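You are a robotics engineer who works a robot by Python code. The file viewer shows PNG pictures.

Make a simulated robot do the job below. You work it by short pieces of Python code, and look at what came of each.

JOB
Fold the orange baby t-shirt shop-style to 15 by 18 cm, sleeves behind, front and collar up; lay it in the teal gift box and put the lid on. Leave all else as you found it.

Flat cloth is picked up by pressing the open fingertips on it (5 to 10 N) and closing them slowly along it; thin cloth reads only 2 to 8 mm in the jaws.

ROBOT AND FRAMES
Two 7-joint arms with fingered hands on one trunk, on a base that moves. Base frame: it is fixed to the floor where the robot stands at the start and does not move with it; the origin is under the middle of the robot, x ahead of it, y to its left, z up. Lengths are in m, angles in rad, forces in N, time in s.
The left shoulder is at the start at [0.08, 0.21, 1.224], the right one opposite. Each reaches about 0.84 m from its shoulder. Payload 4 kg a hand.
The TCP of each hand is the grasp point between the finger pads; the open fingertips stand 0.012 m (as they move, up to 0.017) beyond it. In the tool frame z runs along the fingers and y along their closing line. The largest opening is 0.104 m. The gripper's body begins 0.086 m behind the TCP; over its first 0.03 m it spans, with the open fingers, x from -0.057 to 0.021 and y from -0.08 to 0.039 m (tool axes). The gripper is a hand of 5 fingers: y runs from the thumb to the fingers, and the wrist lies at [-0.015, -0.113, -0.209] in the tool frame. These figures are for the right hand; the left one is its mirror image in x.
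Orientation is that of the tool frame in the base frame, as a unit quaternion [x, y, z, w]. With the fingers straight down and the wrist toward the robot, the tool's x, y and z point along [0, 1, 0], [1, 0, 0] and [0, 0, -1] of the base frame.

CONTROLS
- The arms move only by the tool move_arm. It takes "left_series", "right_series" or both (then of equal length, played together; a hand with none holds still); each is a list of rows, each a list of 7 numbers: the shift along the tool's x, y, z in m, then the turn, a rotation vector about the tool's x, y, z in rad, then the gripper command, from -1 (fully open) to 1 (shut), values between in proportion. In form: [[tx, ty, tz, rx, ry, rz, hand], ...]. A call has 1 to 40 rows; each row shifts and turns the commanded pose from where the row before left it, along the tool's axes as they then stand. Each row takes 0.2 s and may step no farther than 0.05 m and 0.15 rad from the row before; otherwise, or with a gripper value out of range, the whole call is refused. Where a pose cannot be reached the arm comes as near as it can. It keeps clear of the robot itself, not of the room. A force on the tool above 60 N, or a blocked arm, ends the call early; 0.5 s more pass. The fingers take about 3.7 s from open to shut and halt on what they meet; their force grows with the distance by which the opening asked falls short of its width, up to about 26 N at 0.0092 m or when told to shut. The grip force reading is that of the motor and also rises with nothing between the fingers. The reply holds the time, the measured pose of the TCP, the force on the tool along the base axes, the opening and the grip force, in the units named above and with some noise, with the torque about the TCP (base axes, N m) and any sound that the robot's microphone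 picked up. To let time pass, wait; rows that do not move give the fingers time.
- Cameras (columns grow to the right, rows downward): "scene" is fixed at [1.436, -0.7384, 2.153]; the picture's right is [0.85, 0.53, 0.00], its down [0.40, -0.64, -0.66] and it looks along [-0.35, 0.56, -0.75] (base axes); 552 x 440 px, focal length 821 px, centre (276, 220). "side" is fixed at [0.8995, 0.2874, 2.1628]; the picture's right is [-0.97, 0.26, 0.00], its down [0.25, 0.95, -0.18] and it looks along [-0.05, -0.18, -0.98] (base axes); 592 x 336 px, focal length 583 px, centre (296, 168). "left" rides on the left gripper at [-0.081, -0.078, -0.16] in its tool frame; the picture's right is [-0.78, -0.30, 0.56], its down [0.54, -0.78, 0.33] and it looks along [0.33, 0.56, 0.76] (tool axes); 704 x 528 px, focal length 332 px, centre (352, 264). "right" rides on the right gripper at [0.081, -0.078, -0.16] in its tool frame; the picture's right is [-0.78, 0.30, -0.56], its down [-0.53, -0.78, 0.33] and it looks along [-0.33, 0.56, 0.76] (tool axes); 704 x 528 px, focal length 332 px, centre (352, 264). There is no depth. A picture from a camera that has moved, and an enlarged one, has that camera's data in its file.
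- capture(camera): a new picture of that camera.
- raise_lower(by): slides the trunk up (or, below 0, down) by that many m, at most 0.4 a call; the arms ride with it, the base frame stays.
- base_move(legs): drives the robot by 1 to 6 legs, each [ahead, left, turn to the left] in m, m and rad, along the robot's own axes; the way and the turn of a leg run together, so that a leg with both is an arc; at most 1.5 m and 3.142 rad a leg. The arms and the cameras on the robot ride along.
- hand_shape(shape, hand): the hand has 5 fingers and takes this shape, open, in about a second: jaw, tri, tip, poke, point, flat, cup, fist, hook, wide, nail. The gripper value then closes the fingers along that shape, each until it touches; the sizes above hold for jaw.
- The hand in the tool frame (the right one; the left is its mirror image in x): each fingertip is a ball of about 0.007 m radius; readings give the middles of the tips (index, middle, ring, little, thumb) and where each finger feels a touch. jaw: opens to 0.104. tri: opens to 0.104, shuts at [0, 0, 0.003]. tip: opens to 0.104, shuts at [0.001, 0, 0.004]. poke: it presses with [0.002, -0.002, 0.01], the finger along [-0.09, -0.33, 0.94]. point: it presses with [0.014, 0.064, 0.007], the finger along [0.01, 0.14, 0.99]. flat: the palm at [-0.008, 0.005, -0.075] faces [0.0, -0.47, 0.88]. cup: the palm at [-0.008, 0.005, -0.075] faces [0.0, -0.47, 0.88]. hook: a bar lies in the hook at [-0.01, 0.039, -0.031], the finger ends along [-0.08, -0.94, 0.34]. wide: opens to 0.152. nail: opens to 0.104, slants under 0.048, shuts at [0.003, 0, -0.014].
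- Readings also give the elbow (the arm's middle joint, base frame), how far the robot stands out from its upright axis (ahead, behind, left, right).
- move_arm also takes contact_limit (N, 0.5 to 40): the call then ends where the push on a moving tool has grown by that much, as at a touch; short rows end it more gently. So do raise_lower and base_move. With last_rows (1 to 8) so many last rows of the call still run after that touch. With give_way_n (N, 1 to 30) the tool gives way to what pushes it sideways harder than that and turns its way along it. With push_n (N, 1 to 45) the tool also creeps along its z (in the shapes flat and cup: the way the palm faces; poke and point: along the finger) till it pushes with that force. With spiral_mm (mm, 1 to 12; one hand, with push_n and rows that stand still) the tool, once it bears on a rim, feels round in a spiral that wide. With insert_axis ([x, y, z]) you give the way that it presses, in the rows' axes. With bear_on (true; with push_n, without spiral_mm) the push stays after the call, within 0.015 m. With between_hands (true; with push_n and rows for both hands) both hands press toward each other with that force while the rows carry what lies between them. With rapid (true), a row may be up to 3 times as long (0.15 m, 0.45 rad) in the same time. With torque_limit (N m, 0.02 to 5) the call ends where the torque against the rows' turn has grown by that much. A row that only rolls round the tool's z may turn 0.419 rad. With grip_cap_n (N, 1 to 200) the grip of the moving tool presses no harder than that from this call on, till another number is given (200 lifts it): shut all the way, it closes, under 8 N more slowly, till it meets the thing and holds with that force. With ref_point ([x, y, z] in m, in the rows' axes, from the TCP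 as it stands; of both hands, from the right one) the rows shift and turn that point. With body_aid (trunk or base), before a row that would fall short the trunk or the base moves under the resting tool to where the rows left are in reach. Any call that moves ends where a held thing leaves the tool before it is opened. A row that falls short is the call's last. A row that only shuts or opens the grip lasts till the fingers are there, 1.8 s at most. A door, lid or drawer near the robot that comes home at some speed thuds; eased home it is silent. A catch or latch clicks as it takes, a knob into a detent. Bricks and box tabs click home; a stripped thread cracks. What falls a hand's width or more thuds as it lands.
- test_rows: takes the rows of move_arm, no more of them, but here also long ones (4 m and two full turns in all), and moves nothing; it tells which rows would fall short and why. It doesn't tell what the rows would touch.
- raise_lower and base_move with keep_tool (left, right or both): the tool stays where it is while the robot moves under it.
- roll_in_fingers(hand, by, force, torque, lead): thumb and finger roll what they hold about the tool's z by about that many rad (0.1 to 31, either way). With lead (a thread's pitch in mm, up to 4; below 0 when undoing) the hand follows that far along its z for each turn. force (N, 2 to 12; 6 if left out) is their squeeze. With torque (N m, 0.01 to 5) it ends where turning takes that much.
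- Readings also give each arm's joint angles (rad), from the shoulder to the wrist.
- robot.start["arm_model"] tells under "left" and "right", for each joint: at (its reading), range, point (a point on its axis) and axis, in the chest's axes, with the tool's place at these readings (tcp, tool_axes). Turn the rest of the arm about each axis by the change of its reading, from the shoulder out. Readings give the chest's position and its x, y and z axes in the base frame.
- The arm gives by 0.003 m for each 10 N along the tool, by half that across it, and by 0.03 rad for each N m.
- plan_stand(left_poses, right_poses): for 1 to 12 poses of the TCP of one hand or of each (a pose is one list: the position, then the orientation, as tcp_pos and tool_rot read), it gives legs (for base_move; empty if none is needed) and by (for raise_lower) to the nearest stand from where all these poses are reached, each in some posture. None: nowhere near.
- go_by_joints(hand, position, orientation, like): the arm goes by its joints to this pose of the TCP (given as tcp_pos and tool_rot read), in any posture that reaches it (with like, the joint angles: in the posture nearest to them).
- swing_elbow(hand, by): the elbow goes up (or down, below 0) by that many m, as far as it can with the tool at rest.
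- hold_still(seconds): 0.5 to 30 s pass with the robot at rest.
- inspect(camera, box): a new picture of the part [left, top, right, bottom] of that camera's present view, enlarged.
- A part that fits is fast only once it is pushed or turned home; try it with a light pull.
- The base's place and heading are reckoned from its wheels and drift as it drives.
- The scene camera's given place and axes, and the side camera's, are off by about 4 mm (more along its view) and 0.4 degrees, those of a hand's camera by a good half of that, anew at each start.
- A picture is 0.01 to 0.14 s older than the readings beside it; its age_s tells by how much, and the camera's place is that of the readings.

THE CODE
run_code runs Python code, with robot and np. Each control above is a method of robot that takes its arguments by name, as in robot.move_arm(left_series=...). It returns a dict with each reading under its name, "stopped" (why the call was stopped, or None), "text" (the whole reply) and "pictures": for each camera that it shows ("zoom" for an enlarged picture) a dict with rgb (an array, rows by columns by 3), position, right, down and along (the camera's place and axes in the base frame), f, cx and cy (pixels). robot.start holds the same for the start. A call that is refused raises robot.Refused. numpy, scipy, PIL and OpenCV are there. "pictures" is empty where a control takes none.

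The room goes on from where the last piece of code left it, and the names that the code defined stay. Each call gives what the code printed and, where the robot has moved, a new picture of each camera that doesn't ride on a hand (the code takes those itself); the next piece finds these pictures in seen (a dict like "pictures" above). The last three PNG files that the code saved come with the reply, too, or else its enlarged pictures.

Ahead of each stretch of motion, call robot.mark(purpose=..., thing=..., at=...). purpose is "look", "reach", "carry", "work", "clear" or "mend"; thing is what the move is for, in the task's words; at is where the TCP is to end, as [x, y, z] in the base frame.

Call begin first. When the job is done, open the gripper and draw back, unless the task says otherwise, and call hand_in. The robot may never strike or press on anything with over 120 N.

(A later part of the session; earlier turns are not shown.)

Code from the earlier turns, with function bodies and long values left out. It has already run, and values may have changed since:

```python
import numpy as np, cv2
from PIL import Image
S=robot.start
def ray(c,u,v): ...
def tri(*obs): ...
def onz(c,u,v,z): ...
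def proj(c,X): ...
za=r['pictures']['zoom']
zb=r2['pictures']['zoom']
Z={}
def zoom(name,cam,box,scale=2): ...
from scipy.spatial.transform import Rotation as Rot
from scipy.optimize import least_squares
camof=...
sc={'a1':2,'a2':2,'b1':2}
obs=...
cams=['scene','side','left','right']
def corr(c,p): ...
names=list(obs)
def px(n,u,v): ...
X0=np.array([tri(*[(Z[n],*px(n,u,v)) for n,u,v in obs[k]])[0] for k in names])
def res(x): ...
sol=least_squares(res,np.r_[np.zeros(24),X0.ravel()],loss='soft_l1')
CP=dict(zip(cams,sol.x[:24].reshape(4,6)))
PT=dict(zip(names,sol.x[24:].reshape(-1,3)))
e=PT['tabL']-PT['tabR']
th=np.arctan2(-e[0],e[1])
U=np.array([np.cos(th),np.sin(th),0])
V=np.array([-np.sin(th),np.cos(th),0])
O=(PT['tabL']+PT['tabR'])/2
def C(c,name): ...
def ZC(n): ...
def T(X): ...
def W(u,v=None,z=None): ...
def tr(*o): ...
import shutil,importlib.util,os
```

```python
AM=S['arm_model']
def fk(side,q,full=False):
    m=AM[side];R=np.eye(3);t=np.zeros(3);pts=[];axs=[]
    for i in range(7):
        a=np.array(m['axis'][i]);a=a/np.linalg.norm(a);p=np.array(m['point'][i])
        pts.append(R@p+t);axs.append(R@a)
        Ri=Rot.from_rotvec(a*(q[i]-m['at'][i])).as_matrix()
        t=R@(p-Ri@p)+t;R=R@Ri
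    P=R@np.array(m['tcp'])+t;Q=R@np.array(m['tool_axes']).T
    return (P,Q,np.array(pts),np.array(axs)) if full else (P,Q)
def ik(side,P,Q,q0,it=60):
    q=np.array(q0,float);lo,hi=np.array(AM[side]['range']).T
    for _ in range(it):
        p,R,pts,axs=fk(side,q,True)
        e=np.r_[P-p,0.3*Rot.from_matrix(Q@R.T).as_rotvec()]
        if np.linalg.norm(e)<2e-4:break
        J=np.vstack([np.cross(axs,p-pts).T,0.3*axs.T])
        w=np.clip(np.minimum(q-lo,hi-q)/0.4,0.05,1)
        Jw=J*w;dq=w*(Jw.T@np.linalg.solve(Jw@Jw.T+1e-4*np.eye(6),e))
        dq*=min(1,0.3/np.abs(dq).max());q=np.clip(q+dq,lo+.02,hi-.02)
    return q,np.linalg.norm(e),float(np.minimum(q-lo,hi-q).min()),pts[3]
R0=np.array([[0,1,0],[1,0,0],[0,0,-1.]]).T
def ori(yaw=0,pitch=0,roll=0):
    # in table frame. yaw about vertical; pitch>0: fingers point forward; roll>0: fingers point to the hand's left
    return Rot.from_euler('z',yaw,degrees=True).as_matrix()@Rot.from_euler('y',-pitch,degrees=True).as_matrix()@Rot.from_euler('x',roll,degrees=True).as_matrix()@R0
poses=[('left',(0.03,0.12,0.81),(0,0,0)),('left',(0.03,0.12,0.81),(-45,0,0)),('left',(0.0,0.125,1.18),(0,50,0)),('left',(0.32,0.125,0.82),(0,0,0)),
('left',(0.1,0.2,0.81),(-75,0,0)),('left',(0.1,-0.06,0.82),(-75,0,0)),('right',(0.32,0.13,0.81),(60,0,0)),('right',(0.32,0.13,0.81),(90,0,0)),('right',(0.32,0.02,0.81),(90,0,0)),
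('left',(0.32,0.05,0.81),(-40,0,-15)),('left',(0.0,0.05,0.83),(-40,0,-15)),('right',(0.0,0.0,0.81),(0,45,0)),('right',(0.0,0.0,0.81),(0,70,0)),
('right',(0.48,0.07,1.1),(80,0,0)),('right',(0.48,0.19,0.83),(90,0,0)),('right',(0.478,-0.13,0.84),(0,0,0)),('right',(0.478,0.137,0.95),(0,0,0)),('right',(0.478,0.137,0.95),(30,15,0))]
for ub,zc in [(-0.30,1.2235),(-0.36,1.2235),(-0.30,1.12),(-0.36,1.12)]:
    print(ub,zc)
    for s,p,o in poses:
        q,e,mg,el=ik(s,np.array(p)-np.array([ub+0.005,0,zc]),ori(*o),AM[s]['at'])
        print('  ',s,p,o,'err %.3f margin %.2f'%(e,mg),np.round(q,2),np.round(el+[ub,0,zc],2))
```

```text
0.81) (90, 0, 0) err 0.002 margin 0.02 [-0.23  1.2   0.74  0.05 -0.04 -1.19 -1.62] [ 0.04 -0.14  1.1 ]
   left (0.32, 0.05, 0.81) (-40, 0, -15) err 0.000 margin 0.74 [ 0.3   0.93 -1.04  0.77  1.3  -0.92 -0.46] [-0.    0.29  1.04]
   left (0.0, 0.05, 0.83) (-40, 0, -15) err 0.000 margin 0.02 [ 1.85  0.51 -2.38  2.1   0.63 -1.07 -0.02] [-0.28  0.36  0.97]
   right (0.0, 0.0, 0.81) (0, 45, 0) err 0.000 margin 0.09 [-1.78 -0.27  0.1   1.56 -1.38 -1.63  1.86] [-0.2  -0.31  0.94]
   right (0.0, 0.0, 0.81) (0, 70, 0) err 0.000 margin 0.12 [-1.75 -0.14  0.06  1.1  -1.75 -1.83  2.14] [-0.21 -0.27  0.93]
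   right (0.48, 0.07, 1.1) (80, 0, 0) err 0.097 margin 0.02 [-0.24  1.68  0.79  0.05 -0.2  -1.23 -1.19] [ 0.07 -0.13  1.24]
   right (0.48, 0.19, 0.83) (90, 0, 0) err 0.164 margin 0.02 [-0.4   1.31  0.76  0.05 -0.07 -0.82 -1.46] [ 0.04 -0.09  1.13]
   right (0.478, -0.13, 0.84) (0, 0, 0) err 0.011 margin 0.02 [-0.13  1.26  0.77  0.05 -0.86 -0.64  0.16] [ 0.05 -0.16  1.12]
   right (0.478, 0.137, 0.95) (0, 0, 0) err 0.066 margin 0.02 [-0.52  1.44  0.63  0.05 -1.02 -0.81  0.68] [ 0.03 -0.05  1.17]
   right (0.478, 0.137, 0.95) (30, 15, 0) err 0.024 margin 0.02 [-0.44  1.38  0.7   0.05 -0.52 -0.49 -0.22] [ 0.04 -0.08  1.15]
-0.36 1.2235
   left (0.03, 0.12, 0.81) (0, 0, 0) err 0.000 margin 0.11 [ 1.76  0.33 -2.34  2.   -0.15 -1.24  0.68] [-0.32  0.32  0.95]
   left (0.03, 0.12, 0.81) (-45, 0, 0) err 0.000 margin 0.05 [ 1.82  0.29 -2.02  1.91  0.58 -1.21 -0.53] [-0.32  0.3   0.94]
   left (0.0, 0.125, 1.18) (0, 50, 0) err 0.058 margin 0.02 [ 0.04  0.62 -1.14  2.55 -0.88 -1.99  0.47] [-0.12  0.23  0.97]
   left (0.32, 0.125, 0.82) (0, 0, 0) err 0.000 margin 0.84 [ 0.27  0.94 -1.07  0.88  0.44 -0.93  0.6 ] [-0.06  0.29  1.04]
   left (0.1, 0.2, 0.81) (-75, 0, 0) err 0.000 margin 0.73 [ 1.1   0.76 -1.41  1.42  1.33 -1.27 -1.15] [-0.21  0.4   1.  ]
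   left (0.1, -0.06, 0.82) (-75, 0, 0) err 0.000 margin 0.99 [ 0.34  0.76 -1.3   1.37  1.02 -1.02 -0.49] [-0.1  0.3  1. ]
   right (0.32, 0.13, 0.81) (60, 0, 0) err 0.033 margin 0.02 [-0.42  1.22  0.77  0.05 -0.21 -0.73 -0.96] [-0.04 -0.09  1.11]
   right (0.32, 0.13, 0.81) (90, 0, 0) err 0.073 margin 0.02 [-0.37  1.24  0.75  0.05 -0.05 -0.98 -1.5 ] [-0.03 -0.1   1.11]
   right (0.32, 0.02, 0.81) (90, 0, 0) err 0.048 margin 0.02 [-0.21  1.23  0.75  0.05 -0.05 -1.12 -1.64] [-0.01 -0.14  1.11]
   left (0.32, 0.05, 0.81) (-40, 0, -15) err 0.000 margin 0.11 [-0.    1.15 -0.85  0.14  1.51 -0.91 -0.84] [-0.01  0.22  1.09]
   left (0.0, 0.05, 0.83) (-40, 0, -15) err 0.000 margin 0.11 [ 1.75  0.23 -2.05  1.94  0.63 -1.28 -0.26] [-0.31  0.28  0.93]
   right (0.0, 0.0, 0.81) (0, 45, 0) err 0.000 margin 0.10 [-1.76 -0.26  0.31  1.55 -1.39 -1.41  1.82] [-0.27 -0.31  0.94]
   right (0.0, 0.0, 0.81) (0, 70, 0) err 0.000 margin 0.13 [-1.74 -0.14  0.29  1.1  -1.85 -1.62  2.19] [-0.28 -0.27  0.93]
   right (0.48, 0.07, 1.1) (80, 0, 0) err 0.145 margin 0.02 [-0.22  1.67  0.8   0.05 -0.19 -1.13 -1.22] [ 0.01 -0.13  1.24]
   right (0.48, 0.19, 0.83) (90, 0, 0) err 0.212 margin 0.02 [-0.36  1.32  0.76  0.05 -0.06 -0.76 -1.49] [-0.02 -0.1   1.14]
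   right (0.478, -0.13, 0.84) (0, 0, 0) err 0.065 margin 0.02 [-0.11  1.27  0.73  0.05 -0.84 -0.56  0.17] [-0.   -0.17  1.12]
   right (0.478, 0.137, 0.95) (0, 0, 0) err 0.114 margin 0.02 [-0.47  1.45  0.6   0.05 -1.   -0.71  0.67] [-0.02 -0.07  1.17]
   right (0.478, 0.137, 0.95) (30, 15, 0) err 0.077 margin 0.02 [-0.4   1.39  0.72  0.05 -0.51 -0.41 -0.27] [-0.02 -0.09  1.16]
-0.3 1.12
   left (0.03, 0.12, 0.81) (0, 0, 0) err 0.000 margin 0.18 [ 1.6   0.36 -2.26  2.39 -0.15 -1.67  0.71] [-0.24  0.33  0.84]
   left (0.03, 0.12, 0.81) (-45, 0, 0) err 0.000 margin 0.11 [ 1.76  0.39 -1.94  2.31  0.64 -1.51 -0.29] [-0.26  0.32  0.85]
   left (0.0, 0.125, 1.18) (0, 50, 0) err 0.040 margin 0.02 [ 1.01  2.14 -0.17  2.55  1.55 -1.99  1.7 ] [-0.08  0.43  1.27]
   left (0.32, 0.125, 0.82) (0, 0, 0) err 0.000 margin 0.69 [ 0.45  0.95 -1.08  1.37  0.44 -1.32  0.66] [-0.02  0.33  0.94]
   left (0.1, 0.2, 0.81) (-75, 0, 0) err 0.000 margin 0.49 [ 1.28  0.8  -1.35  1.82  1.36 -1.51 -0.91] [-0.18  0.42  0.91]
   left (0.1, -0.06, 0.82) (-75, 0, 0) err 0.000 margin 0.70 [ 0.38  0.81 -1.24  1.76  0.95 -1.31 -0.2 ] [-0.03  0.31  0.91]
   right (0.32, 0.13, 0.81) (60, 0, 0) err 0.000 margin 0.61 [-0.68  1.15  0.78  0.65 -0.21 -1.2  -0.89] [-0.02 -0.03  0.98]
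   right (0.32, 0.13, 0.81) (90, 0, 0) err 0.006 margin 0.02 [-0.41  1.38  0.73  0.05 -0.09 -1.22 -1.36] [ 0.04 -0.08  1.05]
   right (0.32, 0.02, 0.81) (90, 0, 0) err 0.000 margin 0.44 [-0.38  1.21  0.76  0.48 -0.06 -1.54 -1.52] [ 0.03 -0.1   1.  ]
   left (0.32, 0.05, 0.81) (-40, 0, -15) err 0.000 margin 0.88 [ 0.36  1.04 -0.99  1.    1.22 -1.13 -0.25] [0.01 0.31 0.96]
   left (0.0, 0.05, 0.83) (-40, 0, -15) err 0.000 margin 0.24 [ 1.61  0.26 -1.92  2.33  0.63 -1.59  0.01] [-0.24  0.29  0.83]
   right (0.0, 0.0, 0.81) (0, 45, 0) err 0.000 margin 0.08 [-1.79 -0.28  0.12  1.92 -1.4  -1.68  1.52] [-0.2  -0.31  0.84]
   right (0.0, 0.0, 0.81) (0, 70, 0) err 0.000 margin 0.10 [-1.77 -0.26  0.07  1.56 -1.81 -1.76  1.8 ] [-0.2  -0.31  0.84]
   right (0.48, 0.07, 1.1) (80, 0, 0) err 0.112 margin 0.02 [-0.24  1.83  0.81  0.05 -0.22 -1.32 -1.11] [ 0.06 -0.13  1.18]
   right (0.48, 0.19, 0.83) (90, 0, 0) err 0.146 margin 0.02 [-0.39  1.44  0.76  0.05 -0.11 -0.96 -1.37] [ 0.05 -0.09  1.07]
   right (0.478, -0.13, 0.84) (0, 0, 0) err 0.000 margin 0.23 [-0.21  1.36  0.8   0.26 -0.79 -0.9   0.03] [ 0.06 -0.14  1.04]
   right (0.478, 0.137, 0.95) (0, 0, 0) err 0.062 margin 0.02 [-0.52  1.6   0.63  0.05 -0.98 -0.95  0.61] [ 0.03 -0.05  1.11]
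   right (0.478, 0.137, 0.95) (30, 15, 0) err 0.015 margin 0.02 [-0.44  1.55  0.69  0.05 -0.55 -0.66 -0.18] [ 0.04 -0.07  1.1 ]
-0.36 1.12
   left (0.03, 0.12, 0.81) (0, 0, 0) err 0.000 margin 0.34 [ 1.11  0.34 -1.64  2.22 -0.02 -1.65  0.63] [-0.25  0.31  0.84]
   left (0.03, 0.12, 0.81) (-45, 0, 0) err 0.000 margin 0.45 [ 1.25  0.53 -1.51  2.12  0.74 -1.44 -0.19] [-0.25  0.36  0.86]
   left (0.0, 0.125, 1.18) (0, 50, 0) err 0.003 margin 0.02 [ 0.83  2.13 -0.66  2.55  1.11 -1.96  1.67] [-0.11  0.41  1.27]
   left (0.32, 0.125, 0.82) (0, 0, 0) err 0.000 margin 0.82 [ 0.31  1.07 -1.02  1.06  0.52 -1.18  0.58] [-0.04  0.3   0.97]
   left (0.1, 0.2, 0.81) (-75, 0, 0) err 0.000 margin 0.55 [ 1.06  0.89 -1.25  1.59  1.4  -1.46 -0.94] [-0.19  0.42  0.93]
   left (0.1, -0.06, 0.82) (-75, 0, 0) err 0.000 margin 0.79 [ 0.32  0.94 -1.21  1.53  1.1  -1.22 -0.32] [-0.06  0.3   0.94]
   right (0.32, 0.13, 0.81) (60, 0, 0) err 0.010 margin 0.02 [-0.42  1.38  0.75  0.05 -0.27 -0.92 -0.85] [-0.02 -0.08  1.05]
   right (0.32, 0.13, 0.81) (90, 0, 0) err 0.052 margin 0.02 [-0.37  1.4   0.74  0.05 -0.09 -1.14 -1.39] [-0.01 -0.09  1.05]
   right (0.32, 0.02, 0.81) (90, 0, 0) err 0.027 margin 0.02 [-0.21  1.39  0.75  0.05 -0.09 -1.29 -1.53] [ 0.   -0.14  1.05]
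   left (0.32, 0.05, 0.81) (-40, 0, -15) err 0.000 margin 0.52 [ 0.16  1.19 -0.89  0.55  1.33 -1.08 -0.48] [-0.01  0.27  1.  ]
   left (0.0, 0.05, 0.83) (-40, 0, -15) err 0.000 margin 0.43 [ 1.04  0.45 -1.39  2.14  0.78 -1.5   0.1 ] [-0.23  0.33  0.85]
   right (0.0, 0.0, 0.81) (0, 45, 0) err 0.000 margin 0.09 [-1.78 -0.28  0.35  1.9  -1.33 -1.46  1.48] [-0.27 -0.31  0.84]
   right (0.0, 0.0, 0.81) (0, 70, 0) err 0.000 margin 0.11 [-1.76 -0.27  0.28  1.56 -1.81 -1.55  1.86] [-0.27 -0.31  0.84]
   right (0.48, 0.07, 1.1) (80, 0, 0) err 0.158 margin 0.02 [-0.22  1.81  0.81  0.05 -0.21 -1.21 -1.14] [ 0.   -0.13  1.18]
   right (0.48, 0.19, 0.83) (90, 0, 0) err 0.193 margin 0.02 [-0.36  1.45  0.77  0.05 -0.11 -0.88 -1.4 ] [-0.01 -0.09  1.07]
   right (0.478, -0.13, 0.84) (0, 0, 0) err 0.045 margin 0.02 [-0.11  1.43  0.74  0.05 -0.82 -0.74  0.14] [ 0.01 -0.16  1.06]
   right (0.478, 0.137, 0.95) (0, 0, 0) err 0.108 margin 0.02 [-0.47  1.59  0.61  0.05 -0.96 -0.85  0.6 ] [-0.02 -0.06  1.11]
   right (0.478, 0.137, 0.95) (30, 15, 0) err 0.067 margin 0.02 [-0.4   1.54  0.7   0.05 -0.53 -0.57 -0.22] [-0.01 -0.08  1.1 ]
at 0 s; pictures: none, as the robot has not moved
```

```python
def chain(s,pl,ub,zc,q=None,vb=0,hd=0):
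    q=AM[s]['at'] if q is None else q
    Rh=Rot.from_euler('z',-hd,degrees=True).as_matrix()
    for p,o in pl:
        q,e,mg,el=ik(s,Rh@(np.array(p)-np.array([ub+0.005,vb,zc])),Rh@ori(*o),q)
        print('  ',s[0],p,o,'e%.3f m%.2f'%(e,mg),np.round(q,2),np.round(Rh.T@el+[ub,vb,zc],2))
    return q
for ub in [-0.46,-0.52]:
    print(ub)
    chain('left',[((0.045,0.12,0.81),(0,0,0)),((0.04,0.12,0.95),(0,10,0)),((0.0,0.12,1.08),(0,20,0)),((-0.04,0.12,1.15),(0,20,0)),((-0.04,0.12,1.15),(0,40,0)),((-0.04,0.12,1.03),(0,10,0)),((0.05,0.12,0.95),(0,0,0))],ub,1.2235)
```

```text
-0.46
   l (0.045, 0.12, 0.81) (0, 0, 0) e0.000 m0.79 [ 0.77  0.42 -1.31  1.65  0.04 -1.21  0.62] [-0.31  0.3   0.95]
   l (0.04, 0.12, 0.95) (0, 10, 0) e0.000 m0.51 [ 0.7   0.56 -1.2   1.99  0.06 -1.49  0.66] [-0.28  0.32  0.97]
   l (0.0, 0.12, 1.08) (0, 20, 0) e0.000 m0.15 [ 0.53  0.81 -1.01  2.29  0.14 -1.85  0.74] [-0.21  0.33  1.01]
   l (-0.04, 0.12, 1.15) (0, 20, 0) e0.000 m0.02 [ 0.62  1.43 -1.01  2.35  0.77 -1.99  1.24] [-0.15  0.39  1.17]
   l (-0.04, 0.12, 1.15) (0, 40, 0) e0.000 m0.02 [ 0.61  1.09 -1.29  2.55 -0.01 -1.92  1.07] [-0.18  0.38  1.08]
   l (-0.04, 0.12, 1.03) (0, 10, 0) e0.000 m0.12 [ 0.68  0.86 -1.24  2.32  0.31 -1.89  0.94] [-0.22  0.36  1.02]
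   l (0.05, 0.12, 0.95) (0, 0, 0) e0.000 m0.38 [ 0.56  0.71 -1.06  1.85  0.28 -1.63  0.67] [-0.23  0.32  0.99]
-0.52
   l (0.045, 0.12, 0.81) (0, 0, 0) e0.000 m0.87 [ 0.58  0.63 -1.22  1.42  0.19 -1.14  0.7 ] [-0.31  0.32  0.98]
   l (0.04, 0.12, 0.95) (0, 10, 0) e0.000 m0.62 [ 0.6   0.74 -1.15  1.77  0.19 -1.39  0.72] [-0.29  0.33  1.  ]
   l (0.0, 0.12, 1.08) (0, 20, 0) e0.000 m0.32 [ 0.55  0.91 -1.02  2.08  0.23 -1.68  0.77] [-0.25  0.34  1.03]
   l (-0.04, 0.12, 1.15) (0, 20, 0) e0.000 m0.04 [ 0.45  1.14 -0.84  2.17  0.42 -1.97  0.82] [-0.21  0.34  1.09]
   l (-0.04, 0.12, 1.15) (0, 40, 0) e0.000 m0.20 [ 0.35  0.64 -0.82  2.36 -0.21 -1.63  0.52] [-0.29  0.28  0.98]
   l (-0.04, 0.12, 1.03) (0, 10, 0) e0.000 m0.19 [ 0.3   0.59 -0.69  2.11  0.04 -1.82  0.48] [-0.3   0.27  0.97]
   l (0.05, 0.12, 0.95) (0, 0, 0) e0.000 m0.44 [ 0.26  0.68 -0.64  1.61  0.16 -1.57  0.44] [-0.27  0.27  0.98]
at 0 s; pictures: none, as the robot has not moved
```

```python
from scipy.interpolate import PchipInterpolator
from scipy.spatial.transform import Slerp
last=S
ODO=np.zeros(4)  # table frame -> odometry frame correction: du,dv,dz,dtheta (about table point (0.2,0))
def Rz(a): return Rot.from_euler('z',a).as_matrix()
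PV=np.array([0.2,0,0])
def Wo(p): return W(Rz(ODO[3])@(np.array(p,float)-PV)+PV+ODO[:3])
def To(X): return Rz(-ODO[3])@(T(X)-ODO[:3]-PV)+PV
def Qo(Q): return Rz(th+ODO[3])@Q
def cur(s):
    return To(last[s+'_tcp_pos']),Rz(-th-ODO[3])@Rot.from_quat(last[s+'_tool_rot']).as_matrix()
def ypr(Q):
    a=Rot.from_matrix(Q@R0.T).as_euler('ZYX',degrees=True);return np.round([a[0],-a[1],a[2]],1)
def show(r=None,tips=False):
    global last
    if r is not None: last=r
    r=last
    print('t',r['time_s'],'stopped',r['stopped'],'| base',To([*r['robot x, y, heading'][:2],0])[:2],round(np.degrees(r['robot x, y, heading'][2]-th-ODO[3]),1),'chest z',r['chest position'][2])
    for s in ['left','right']:
        p,Q=cur(s);print(' ',s,p,ypr(Q),'F',np.round(Rz(-th)@r[s+'_ft_force'],1),'w',r[s+'_grip_width'],'gf',r[s+'_gripper_force'],'q',np.round(r[s+'_joint angles'],2))
        if tips: print('     ',r[s+'_fingertips'])
    ex=[l for l in r['text'].split('\n') if not any(l.startswith(k) for k in ['time_s','left_tcp','right_tcp','left_tool','right_tool','left_ft','right_ft','left_grip','right_grip','left_shape','right_shape','left_fingertips','right_fingertips','left_joint','right_joint','left_elbow','right_elbow','trunk travel','robot x','stands out','chest '])]
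    if ex: print('  ',ex)
def leg(ub,vb,hd=0):
    x,y,h=last['robot x, y, heading'];tgt=Wo([ub,vb,0]);dth=th+ODO[3]+np.radians(hd)-h
    d=(Rz(-h)@(tgt-[x,y,0]))[:2]
    if abs(dth)>1e-4:
        M=np.array([[np.sin(dth),-(1-np.cos(dth))],[1-np.cos(dth),np.sin(dth)]])/dth;d=np.linalg.solve(M,d)
    return [float(d[0]),float(d[1]),float(dth)]
SH='orange baby t-shirt'
lg=leg(-0.50,0.0);print(lg)
robot.mark(purpose='reach',thing=SH,at=Wo([0.045,0,0.81]).tolist())
show(robot.base_move(legs=[lg]))
for s in ['left','right']:
    Z[s+'1']=robot.capture(camera=s)['pictures'][s];Image.fromarray(Z[s+'1']['rgb']).save(s+'1.png')
```

```text
[0.1635494989814838, -0.19347599803482166, 0.4203188064286866]
t 2.3 stopped None | base [-0.495  -0.0007] 0.2 chest z 1.2235
  left [-0.1141  0.2726  0.9821] [ 0.1 -0.2  0. ] F [-0.  -0.8 -0.5] w 0.1037 gf 0.1 q [ 1.46  0.64 -1.25  2.31  0.64 -1.71  0.3 ]
  right [-0.0132 -0.1057  1.0213] [ 0.1 -0.2  0. ] F [-0.6  0.4  0.3] w 0.1037 gf 0.1 q [-1.03  0.88  0.93  1.96 -0.71 -1.7  -0.35]
at 2 s; pictures: scene, side, left1.png, right1.png
```

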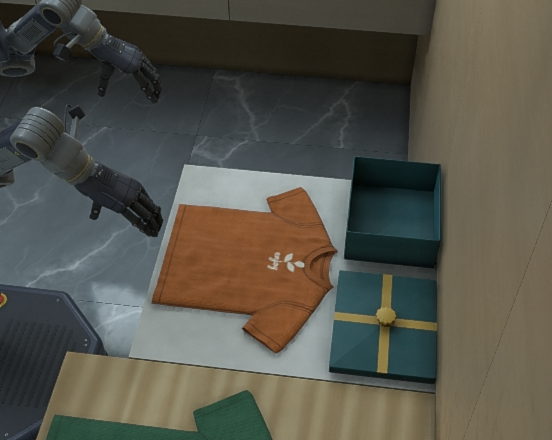

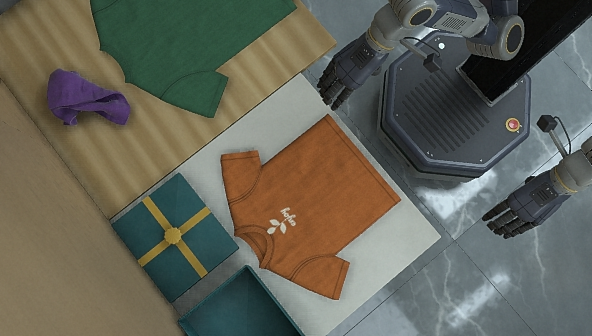

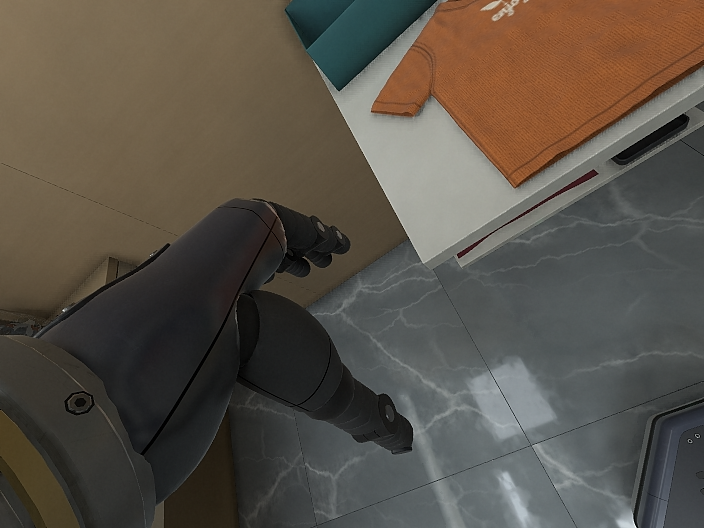

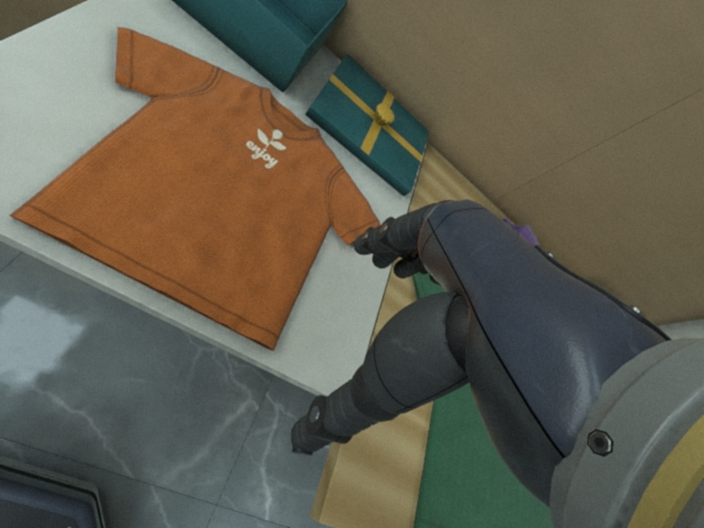

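```python
def axes(c): return np.array([c['right'],c['down'],c['along']]).T
HC={}
for s in ['left','right']:
    A=axes(S['pictures'][s]);HC[s]=np.r_[A.T@CP[s][:3],A.T@CP[s][3:]]
def TC(c,name):
    # camera in the table frame, corrected
    if name in ('scene','side'):
        d=corr(c,CP[name]);d['position']=T(d['position']);R=Rz(-th)
    else:
        A=axes(c);d=corr(c,np.r_[A@HC[name][:3],A@HC[name][3:]]);d['position']=To(d['position']);R=Rz(-th-ODO[3])
    for k in ['right','down','along']: d[k]=R@d[k]
    return d
PTt={k:T(v) for k,v in PT.items()}
def fit_odo(ob):
    def f(x):
        ODO[:]=[x[0],x[1],0,x[2]];o=[]
        for c,n,k,u,v in ob:
            d=TC(c,n);X=PTt[k] if isinstance(k,str) else np.array(k)
            o+=list((proj(d,X)-[u+.5,v+.5])*np.linalg.norm(X-d['position'])/d['f']*1000)
        return np.array(o)
    r=least_squares(f,[ODO[0],ODO[1],ODO[3]],loss='soft_l1',x_scale=.01);print(np.round(f(r.x),1),ODO)
L,Rr=Z['left1'],Z['right1']
fit_odo([(L,'left','hemL',515,187),(L,'left','tabL',423,263),(L,'left','slvL_up',371,111),(L,'left','armL',432,94),(Rr,'right','hemL',11,215),(Rr,'right','hemR',274,350),(Rr,'right','slvL_up',118,27),(Rr,'right','armL',152,97),(Rr,'right','armR',331,226),(Rr,'right','lid_nl',307,107)])
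GR={'left':-1.,'right':-1.}
def gw(w): return float(np.clip(1-2*w/0.104,-1,1))
def sample(s,wps,start=None):
    p0,Q0=cur(s) if start is None else start
    P=[p0];Qs=[Q0];G=[GR[s]]
    for w in wps:
        P.append(np.array(w[0],float));Qs.append(Qs[-1] if w[1] is None else (w[1] if isinstance(w[1],np.ndarray) else ori(*w[1])));G.append(G[-1] if len(w)<3 or w[2] is None else w[2])
    return np.array(P),Rot.from_matrix(np.array(Qs)),np.array(G)
def mkrows(left=None,right=None,step=0.03,rstep=0.11,nmin=2,hold=0,ease=True):
    D={s:sample(s,w) for s,w in [('left',left),('right',right)] if w}
    seg=np.max([np.maximum(np.linalg.norm(np.diff(P,axis=0),axis=1)/step,(Q[:-1].inv()*Q[1:]).magnitude()/rstep) for P,Q,G in D.values()],axis=0)+1e-3
    t=np.r_[0,np.cumsum(seg)];n=max(nmin,int(np.ceil(t[-1]*1.1))+(1 if ease else 0))
    w=np.ones(n)
    if ease and n>3: w[0]=w[-1]=0.5
    ts=np.r_[0,np.cumsum(w)]/w.sum()*t[-1];ts[-1]=t[-1];out={}
    for s,(P,Q,G) in D.items():
        Ps=PchipInterpolator(t,P)(ts);Qs=Slerp(t,Q)(ts);Gs=np.interp(ts,t,G);rows=[]
        for i in range(n):
            rows.append([*Qs[i].inv().apply(Ps[i+1]-Ps[i]),*(Qs[i].inv()*Qs[i+1]).as_rotvec(),float(np.clip(Gs[i+1],-1,1))])
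        rows+=[[0]*6+[rows[-1][6]]]*hold
        out[s+'_series']=[[float(x) for x in r] for r in rows]
    return out
def go(left=None,right=None,test=False,step=0.03,rstep=0.11,nmin=2,hold=0,ease=True,tips=False,**kw):
    rows=mkrows(left,right,step,rstep,nmin,hold,ease)
    if test:
        print(len(list(rows.values())[0]),'rows',robot.test_rows(**rows)['text']);return
    r=robot.move_arm(**rows,**kw)
    for k,v in rows.items(): GR[k[:-7]]=v[-1][6]
    show(r,tips);return r
def snap(s,name=None,save=True):
    c=robot.capture(camera=s)['pictures'][s];name=name or s;Z[name]=c;camof[name]=s;sc[name]=1
    if save: Image.fromarray(c['rgb']).save(name+'.png')
    return c
def zoom(name,cam,box,scale=2):
    c=robot.inspect(camera=cam,box=[int(b) for b in box])['pictures']['zoom'];Z[name]=c;camof[name]=cam;sc[name]=scale
    im=Image.fromarray(c['rgb']);im.resize((im.width*scale,im.height*scale),Image.LANCZOS).save(name+'.png');return c
def tr(*o): return tri(*[(TC(Z[n],camof[n]),*px(n,u,v)) for n,u,v in o])
def atz(n,u,v,z=0.805): return onz(TC(Z[n],camof[n]),*px(n,u,v),z)
g=gw(0.045)
WL=[((0.0,0.16,0.92),(0,0,0),g),((0.046,0.118,0.835),(0,0,0),g)]
WR=[((0.025,-0.115,0.92),(0,0,0),g),((0.047,-0.121,0.835),(0,0,0),g)]
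go(WL,WR,test=True)
```

```text
[ 0.1 -0.2 -0.3 -1.3 -0.5 -1.1 -1.4 -0.8 -1.1  1.   0.3  0.3 -1.  -0.8
 -0.2  1.4  0.8  0.8  6.6 -1.5] [ 0.0009 -0.0013  0.      0.0023]
12 rows every row is in reach
left fingertips at the last pose, as now bent (base frame): [[0.701, 0.192, 0.833], [0.695, 0.208, 0.832], [0.689, 0.224, 0.836], [0.68, 0.236, 0.855], [0.592, 0.149, 0.834]]
right fingertips at the last pose, as now bent (base frame): [[0.795, -0.014, 0.833], [0.803, -0.029, 0.832], [0.81, -0.045, 0.836], [0.815, -0.059, 0.855], [0.691, -0.068, 0.834]]
at 2 s; pictures: scene, side
```

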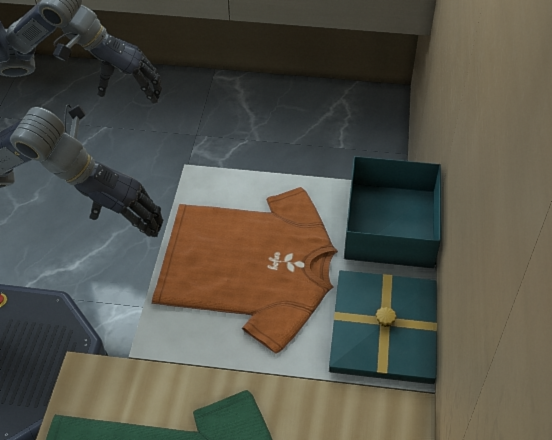

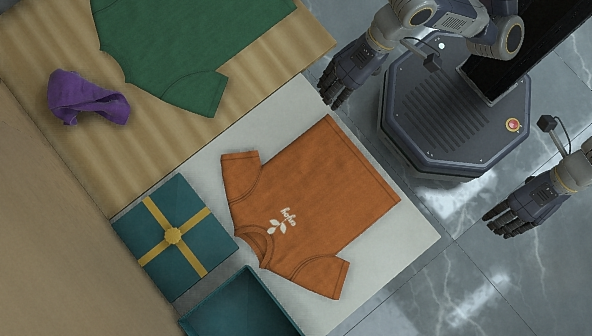

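```python
robot.mark(purpose='reach',thing=SH,at=Wo([0.046,0.118,0.81]).tolist())
GR['left']=GR['right']=g
WL=[((0.0,0.16,0.92),(0,0,0),g),((0.047,0.118,0.828),(0,0,0),g)]
WR=[((0.025,-0.115,0.92),(0,0,0),g),((0.048,-0.121,0.828),(0,0,0),g)]
r=go(WL,WR,tips=True)
snap('left');snap('right')
```

```text
t 5.7 stopped None | base [-0.4958  0.0022] 0.1 chest z 1.2238
  left [0.0452 0.1171 0.8296] [ 0.1 -0.1 -0.1] F [ 0.  -0.2 -0.9] w 0.0446 gf 0.0 q [ 0.64  0.65 -1.31  1.55  0.2  -1.23  0.76]
      [[-0.0058, 0.0291, 0.004], [0.0109, 0.0294, 0.0045], [0.0272, 0.0292, -0.0001], [0.042, 0.0325, -0.0119], [0.0, -0.0291, 0.0031]]
  right [ 0.0467 -0.1213  0.8296] [ 0.  -0.1 -0.1] F [-0.3 -1.  -1.3] w 0.0443 gf 0.2 q [-1.01  0.56  1.16  1.55 -0.38 -1.13 -0.22]
      [[0.0064, 0.0289, 0.0036], [-0.011, 0.0298, 0.0035], [-0.0268, 0.0295, -0.0004], [-0.0414, 0.0323, -0.0116], [0.0003, -0.0297, 0.0023]]
   ["left joints allow a turn about the tool's z of: [2.618, -2.443]", "right joints allow a turn about the tool's z of: [2.443, -2.618]"]
at 6 s; pictures: scene, side, left.png, right.png
```

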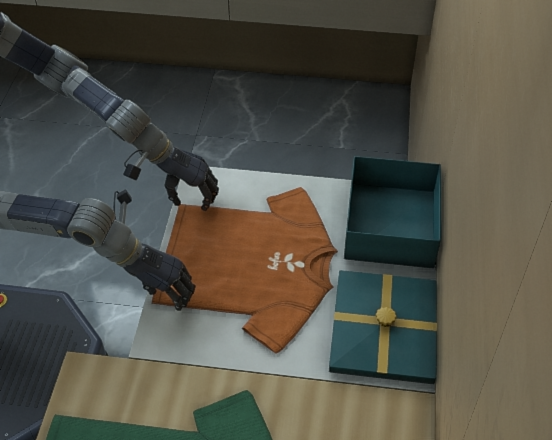

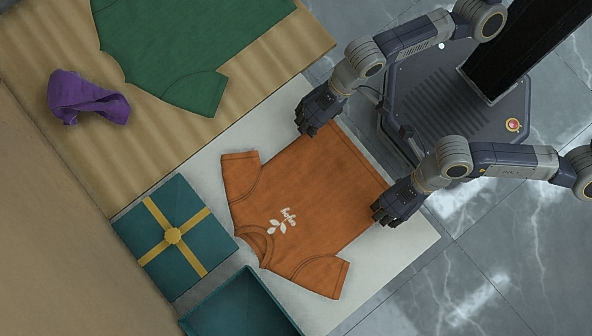

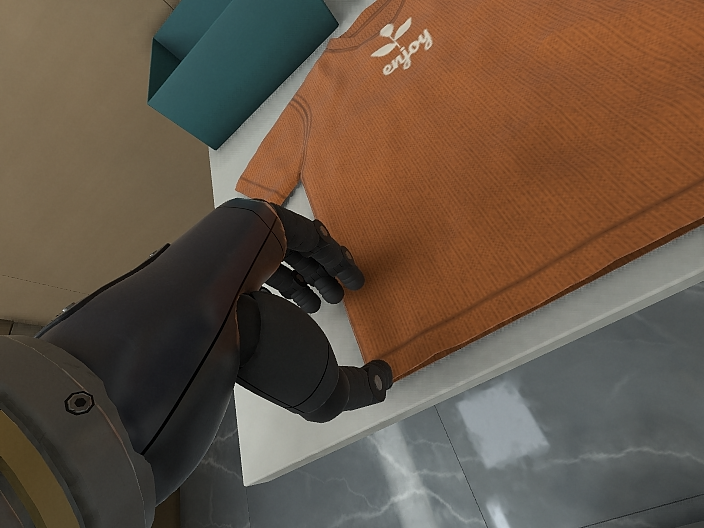

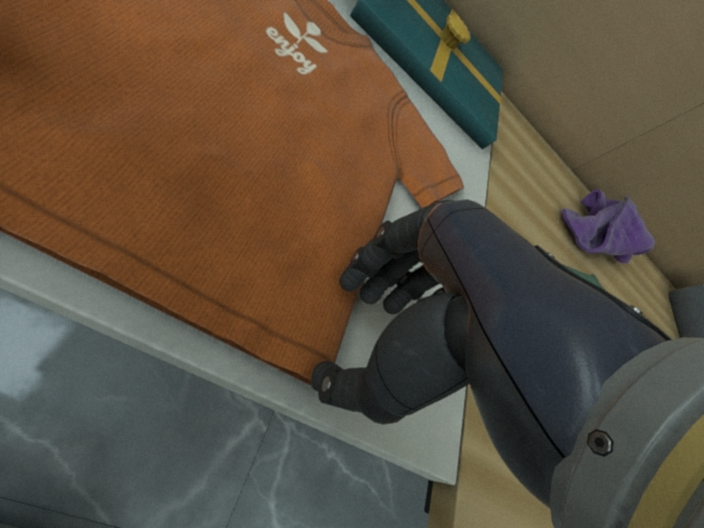

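```python
def pinch(sides,push=7,n0=4,n=10,tips=True,**kw):
    rows={}
    for s in sides:
        g0=GR[s];rows[s+'_series']=[[0]*6+[g0]]*n0+[[0]*6+[float(g0+(1-g0)*(i+1)/n)] for i in range(n)]+[[0]*6+[1.]]*2
    r=robot.move_arm(**rows,push_n=push,**kw)
    for s in sides: GR[s]=1.
    show(r,tips);return r
go([((0.049,0.116,0.817),(0,0,0))],[((0.050,-0.119,0.817),(0,0,0))])
r=pinch(['left','right'])
snap('left');snap('right')
```

```text
t 6.6 stopped None | base [-0.4958  0.0022] 0.1 chest z 1.2238
  left [0.0491 0.1161 0.8171] [ 0.  -0.1 -0.1] F [-0.9 -0.  -0.5] w 0.0446 gf 0.1 q [ 0.63  0.64 -1.31  1.51  0.19 -1.18  0.76]
  right [ 0.0495 -0.1188  0.8166] [ 0.  -0.1 -0.1] F [ 0.1 -0.8 -1.2] w 0.0443 gf 0.0 q [-1.01  0.56  1.18  1.51 -0.39 -1.09 -0.21]
   ["left joints allow a turn about the tool's z of: [2.443, -2.269]", "right joints allow a turn about the tool's z of: [2.269, -2.443]"]
t 11.1 stopped None | base [-0.4958  0.0022] 0.1 chest z 1.2239
  left [0.0492 0.117  0.8127] [ 0.1  0.4 -0.2] F [ 0.  -0.4  8.1] w 0.0079 gf 25.9 q [ 0.63  0.63 -1.31  1.49  0.18 -1.16  0.76]
      [[-0.0067, 0.0118, 0.0041], [0.0112, 0.0112, 0.0032], [0.0264, 0.0075, -0.0004], [0.042, 0.01, -0.0117], [-0.0007, -0.0031, 0.0012]]
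  right [ 0.0501 -0.1183  0.8124] [0.  0.6 0.1] F [ 0.8 -0.2  8.1] w 0.0083 gf 26.2 q [-1.01  0.54  1.18  1.5  -0.38 -1.06 -0.21]
      [[0.0064, 0.0121, 0.0039], [-0.0108, 0.0104, 0.0034], [-0.0268, 0.0081, 0.0005], [-0.0424, 0.0116, -0.0119], [0.0025, -0.0021, 0.0002]]
   ['left_mean force: [0.04, -0.38, 6.36]', 'right_mean force: [1.35, -0.65, 6.16]', "left joints allow a turn about the tool's z of: [2.443, -2.269]", "right joints allow a turn about the tool's z of: [2.269, -2.443]"]
at 11 s; pictures: scene, side, left.png, right.png
```

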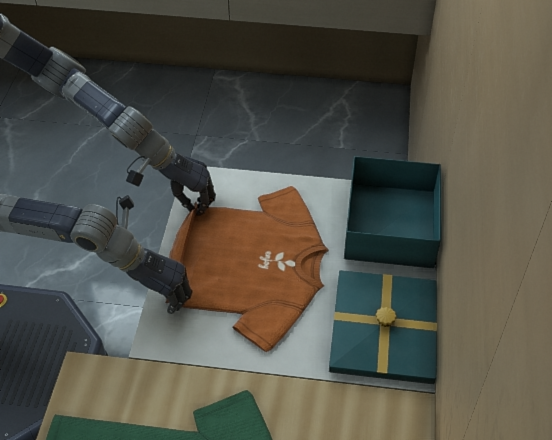

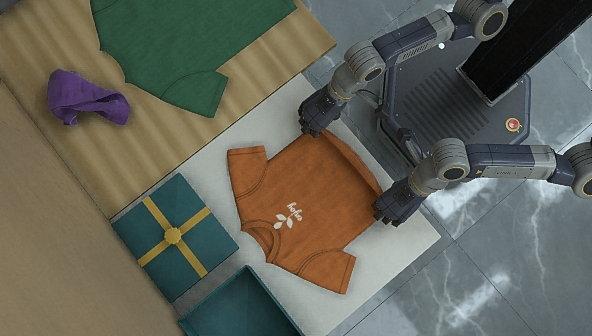

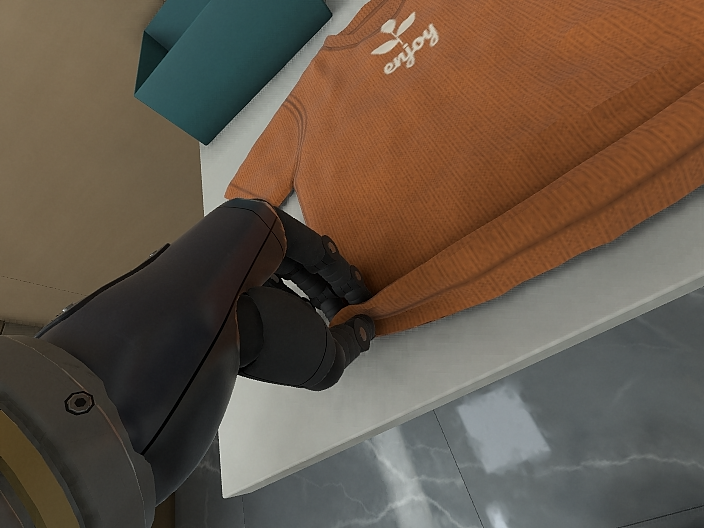

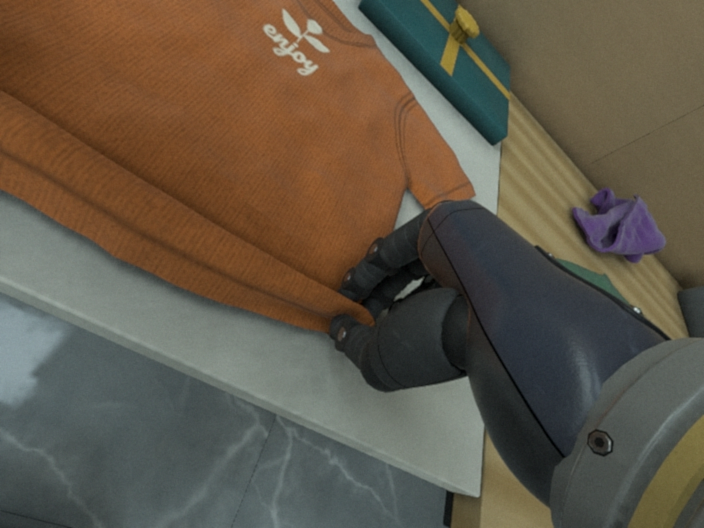

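```python
robot.mark(purpose='work',thing=SH,at=Wo([0.31,0.117,0.825]).tolist())
def both(pl,v0=-0.001):
    return [((p[0],v0+p[1],p[2]),o,*x) for p,o,*x in pl],[((p[0],v0-p[1],p[2]),(-o[0],o[1],-o[2]),*x) for p,o,*x in pl]
r=go(*both([((0.052,0.118,0.88),(0,2,0)),((0.035,0.118,1.02),(0,15,0))]),step=0.025)
snap('left');snap('right')
```

```text
t 14.4 stopped None | base [-0.4958  0.0022] 0.1 chest z 1.2242
  left [0.0359 0.1162 1.0154] [-0.1 14.6  0. ] F [ 0.7 -1.3 -1.5] w 0.0067 gf 26.0 q [ 0.59  0.85 -1.15  1.96  0.22 -1.55  0.8 ]
  right [ 0.0359 -0.1191  1.0137] [-0.  14.4 -0.1] F [-1.3 -0.3  0.4] w 0.0041 gf 26.1 q [-1.04  0.73  1.01  1.96 -0.49 -1.38 -0.32]
   ["left joints allow a turn about the tool's z of: [3.84, -0.698]", "right joints allow a turn about the tool's z of: [3.316, -1.222]"]
at 15 s; pictures: scene, side, left.png, right.png
```

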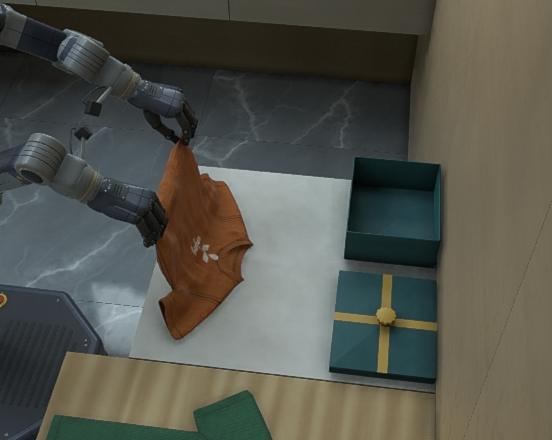

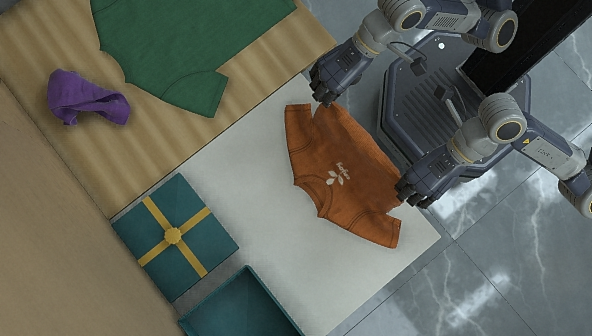

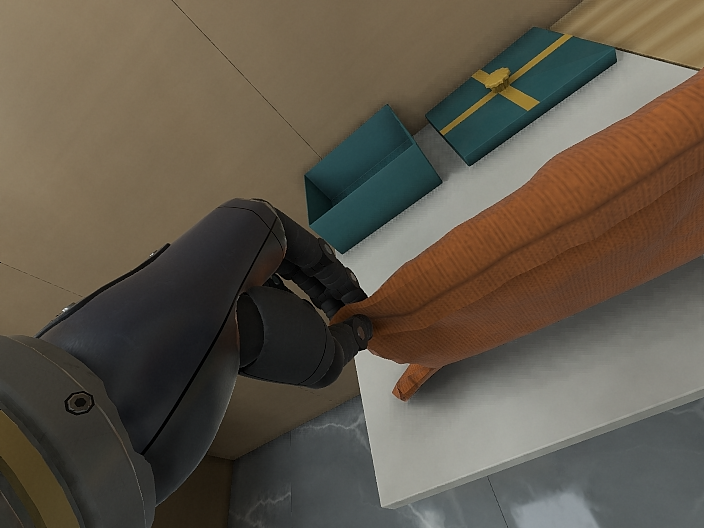

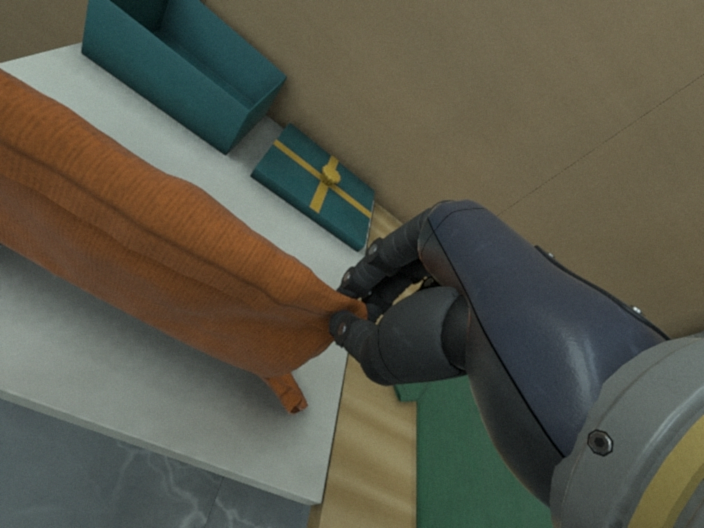

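```python
r=go(*both([((0.0,0.118,1.09),(0,24,0)),((-0.035,0.118,1.135),(0,30,0))]),step=0.022)
zoom('z1','scene',[60,60,300,380]);snap('left');snap('right')
```

```text
t 16.8 stopped None | base [-0.4958  0.0022] 0.1 chest z 1.2235
  left [-0.0356  0.1167  1.1352] [ 0.1 29.9  0.1] F [ 0.5 -0.2 -1.1] w 0.0063 gf 26.1 q [ 0.51  1.02 -1.05  2.34  0.16 -1.88  0.89]
  right [-0.0354 -0.1194  1.1347] [-0.2 29.8 -0. ] F [ 0.2  0.7 -0.1] w 0.004 gf 26.3 q [-1.15  0.81  0.83  2.35 -0.63 -1.52 -0.38]
   ["left joints allow a turn about the tool's z of: [3.665, -0.175]", "right joints allow a turn about the tool's z of: [2.793, -0.698]"]
at 19 s; pictures: scene, side, z1.png, left.png, right.png
```

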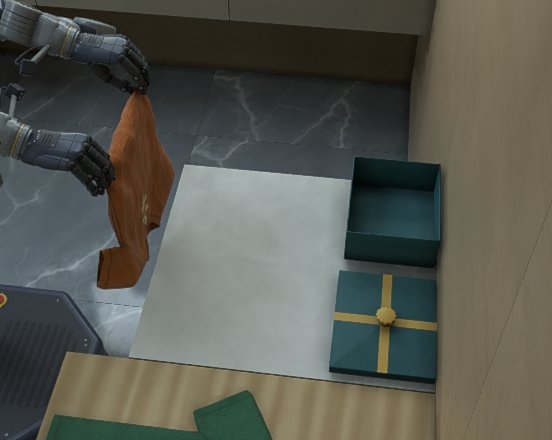

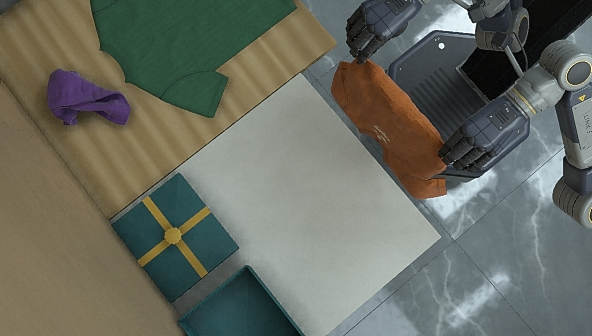

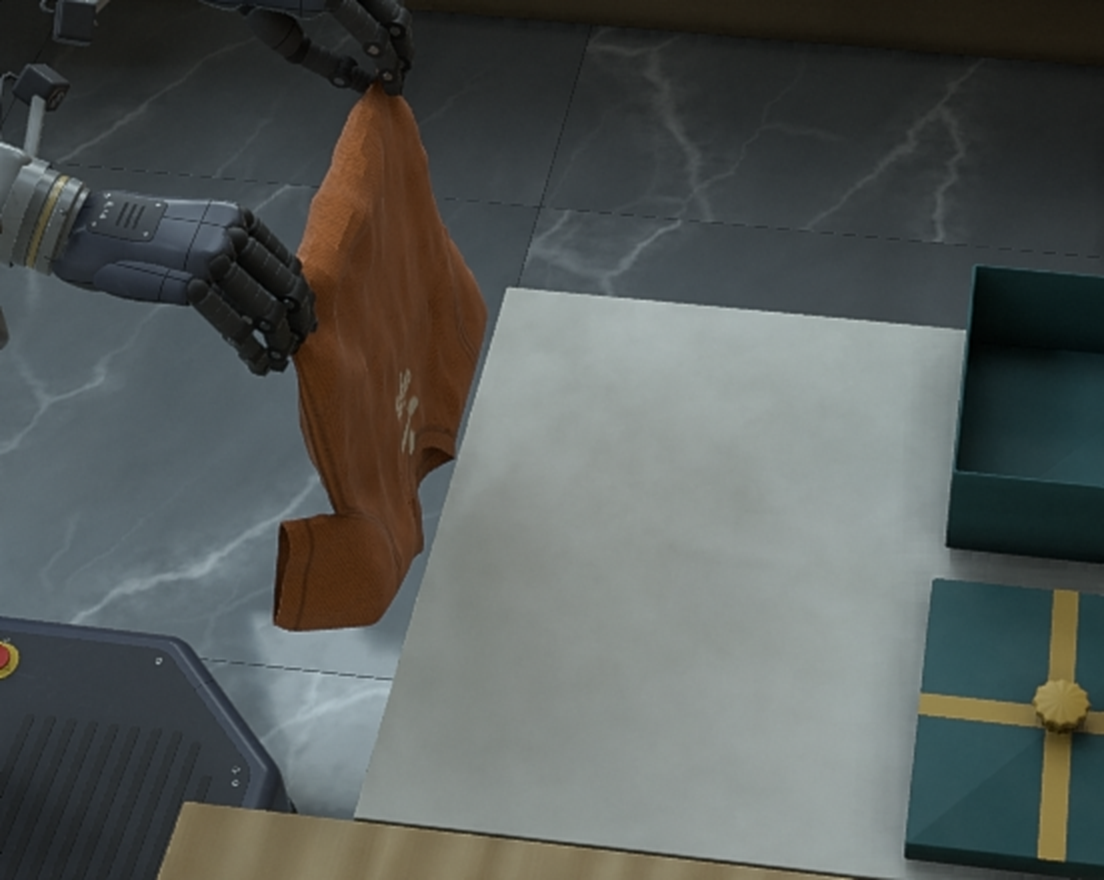

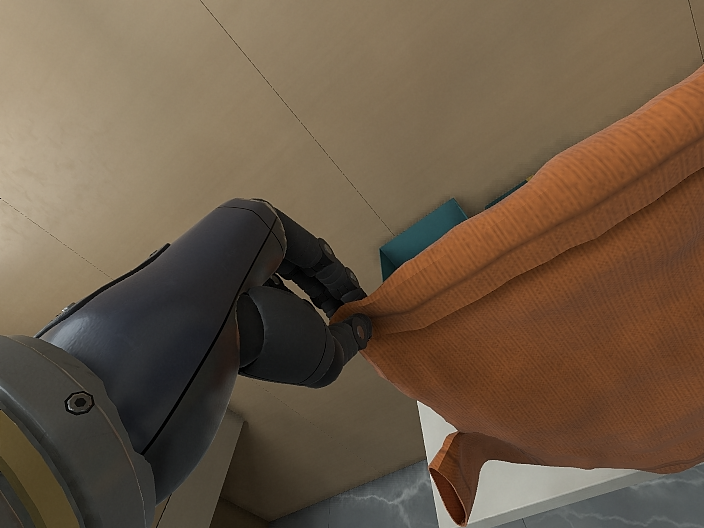

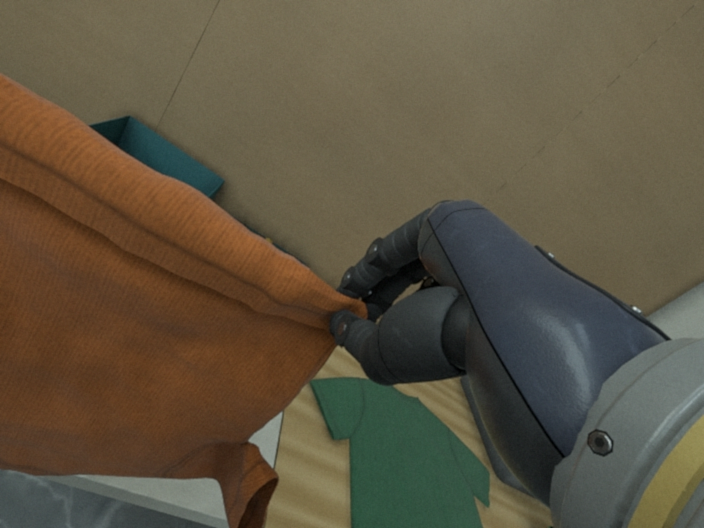

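```python
show()
def atv(n,u,v,vv):
    p,d=ray(TC(Z[n],camof[n]),*px(n,u,v));return p+d*(vv-p[1])/d[1]
print('colL',atv('z1',453,457,0.044),'colR',atv('z1',423,548,-0.047),'print',atv('z1',410,410,0.0),'sleeveR',atv('z1',283,628,-0.19))
zoom('z2','side',[300,30,480,230])
```

```text
t 16.8 stopped None | base [-0.4958  0.0022] 0.1 chest z 1.2235
  left [-0.0356  0.1167  1.1352] [ 0.1 29.9  0.1] F [ 0.5 -0.2 -1.1] w 0.0063 gf 26.1 q [ 0.51  1.02 -1.05  2.34  0.16 -1.88  0.89]
  right [-0.0354 -0.1194  1.1347] [-0.2 29.8 -0. ] F [ 0.2  0.7 -0.1] w 0.004 gf 26.3 q [-1.15  0.81  0.83  2.35 -0.63 -1.52 -0.38]
   ["left joints allow a turn about the tool's z of: [3.665, -0.175]", "right joints allow a turn about the tool's z of: [2.793, -0.698]"]
colL [0.0045 0.044  0.8317] colR [ 0.0026 -0.047   0.8332] print [-0.0064  0.      0.9335] sleeveR [-0.0503 -0.19    0.9173]
at 19 s; pictures: z2.png
```

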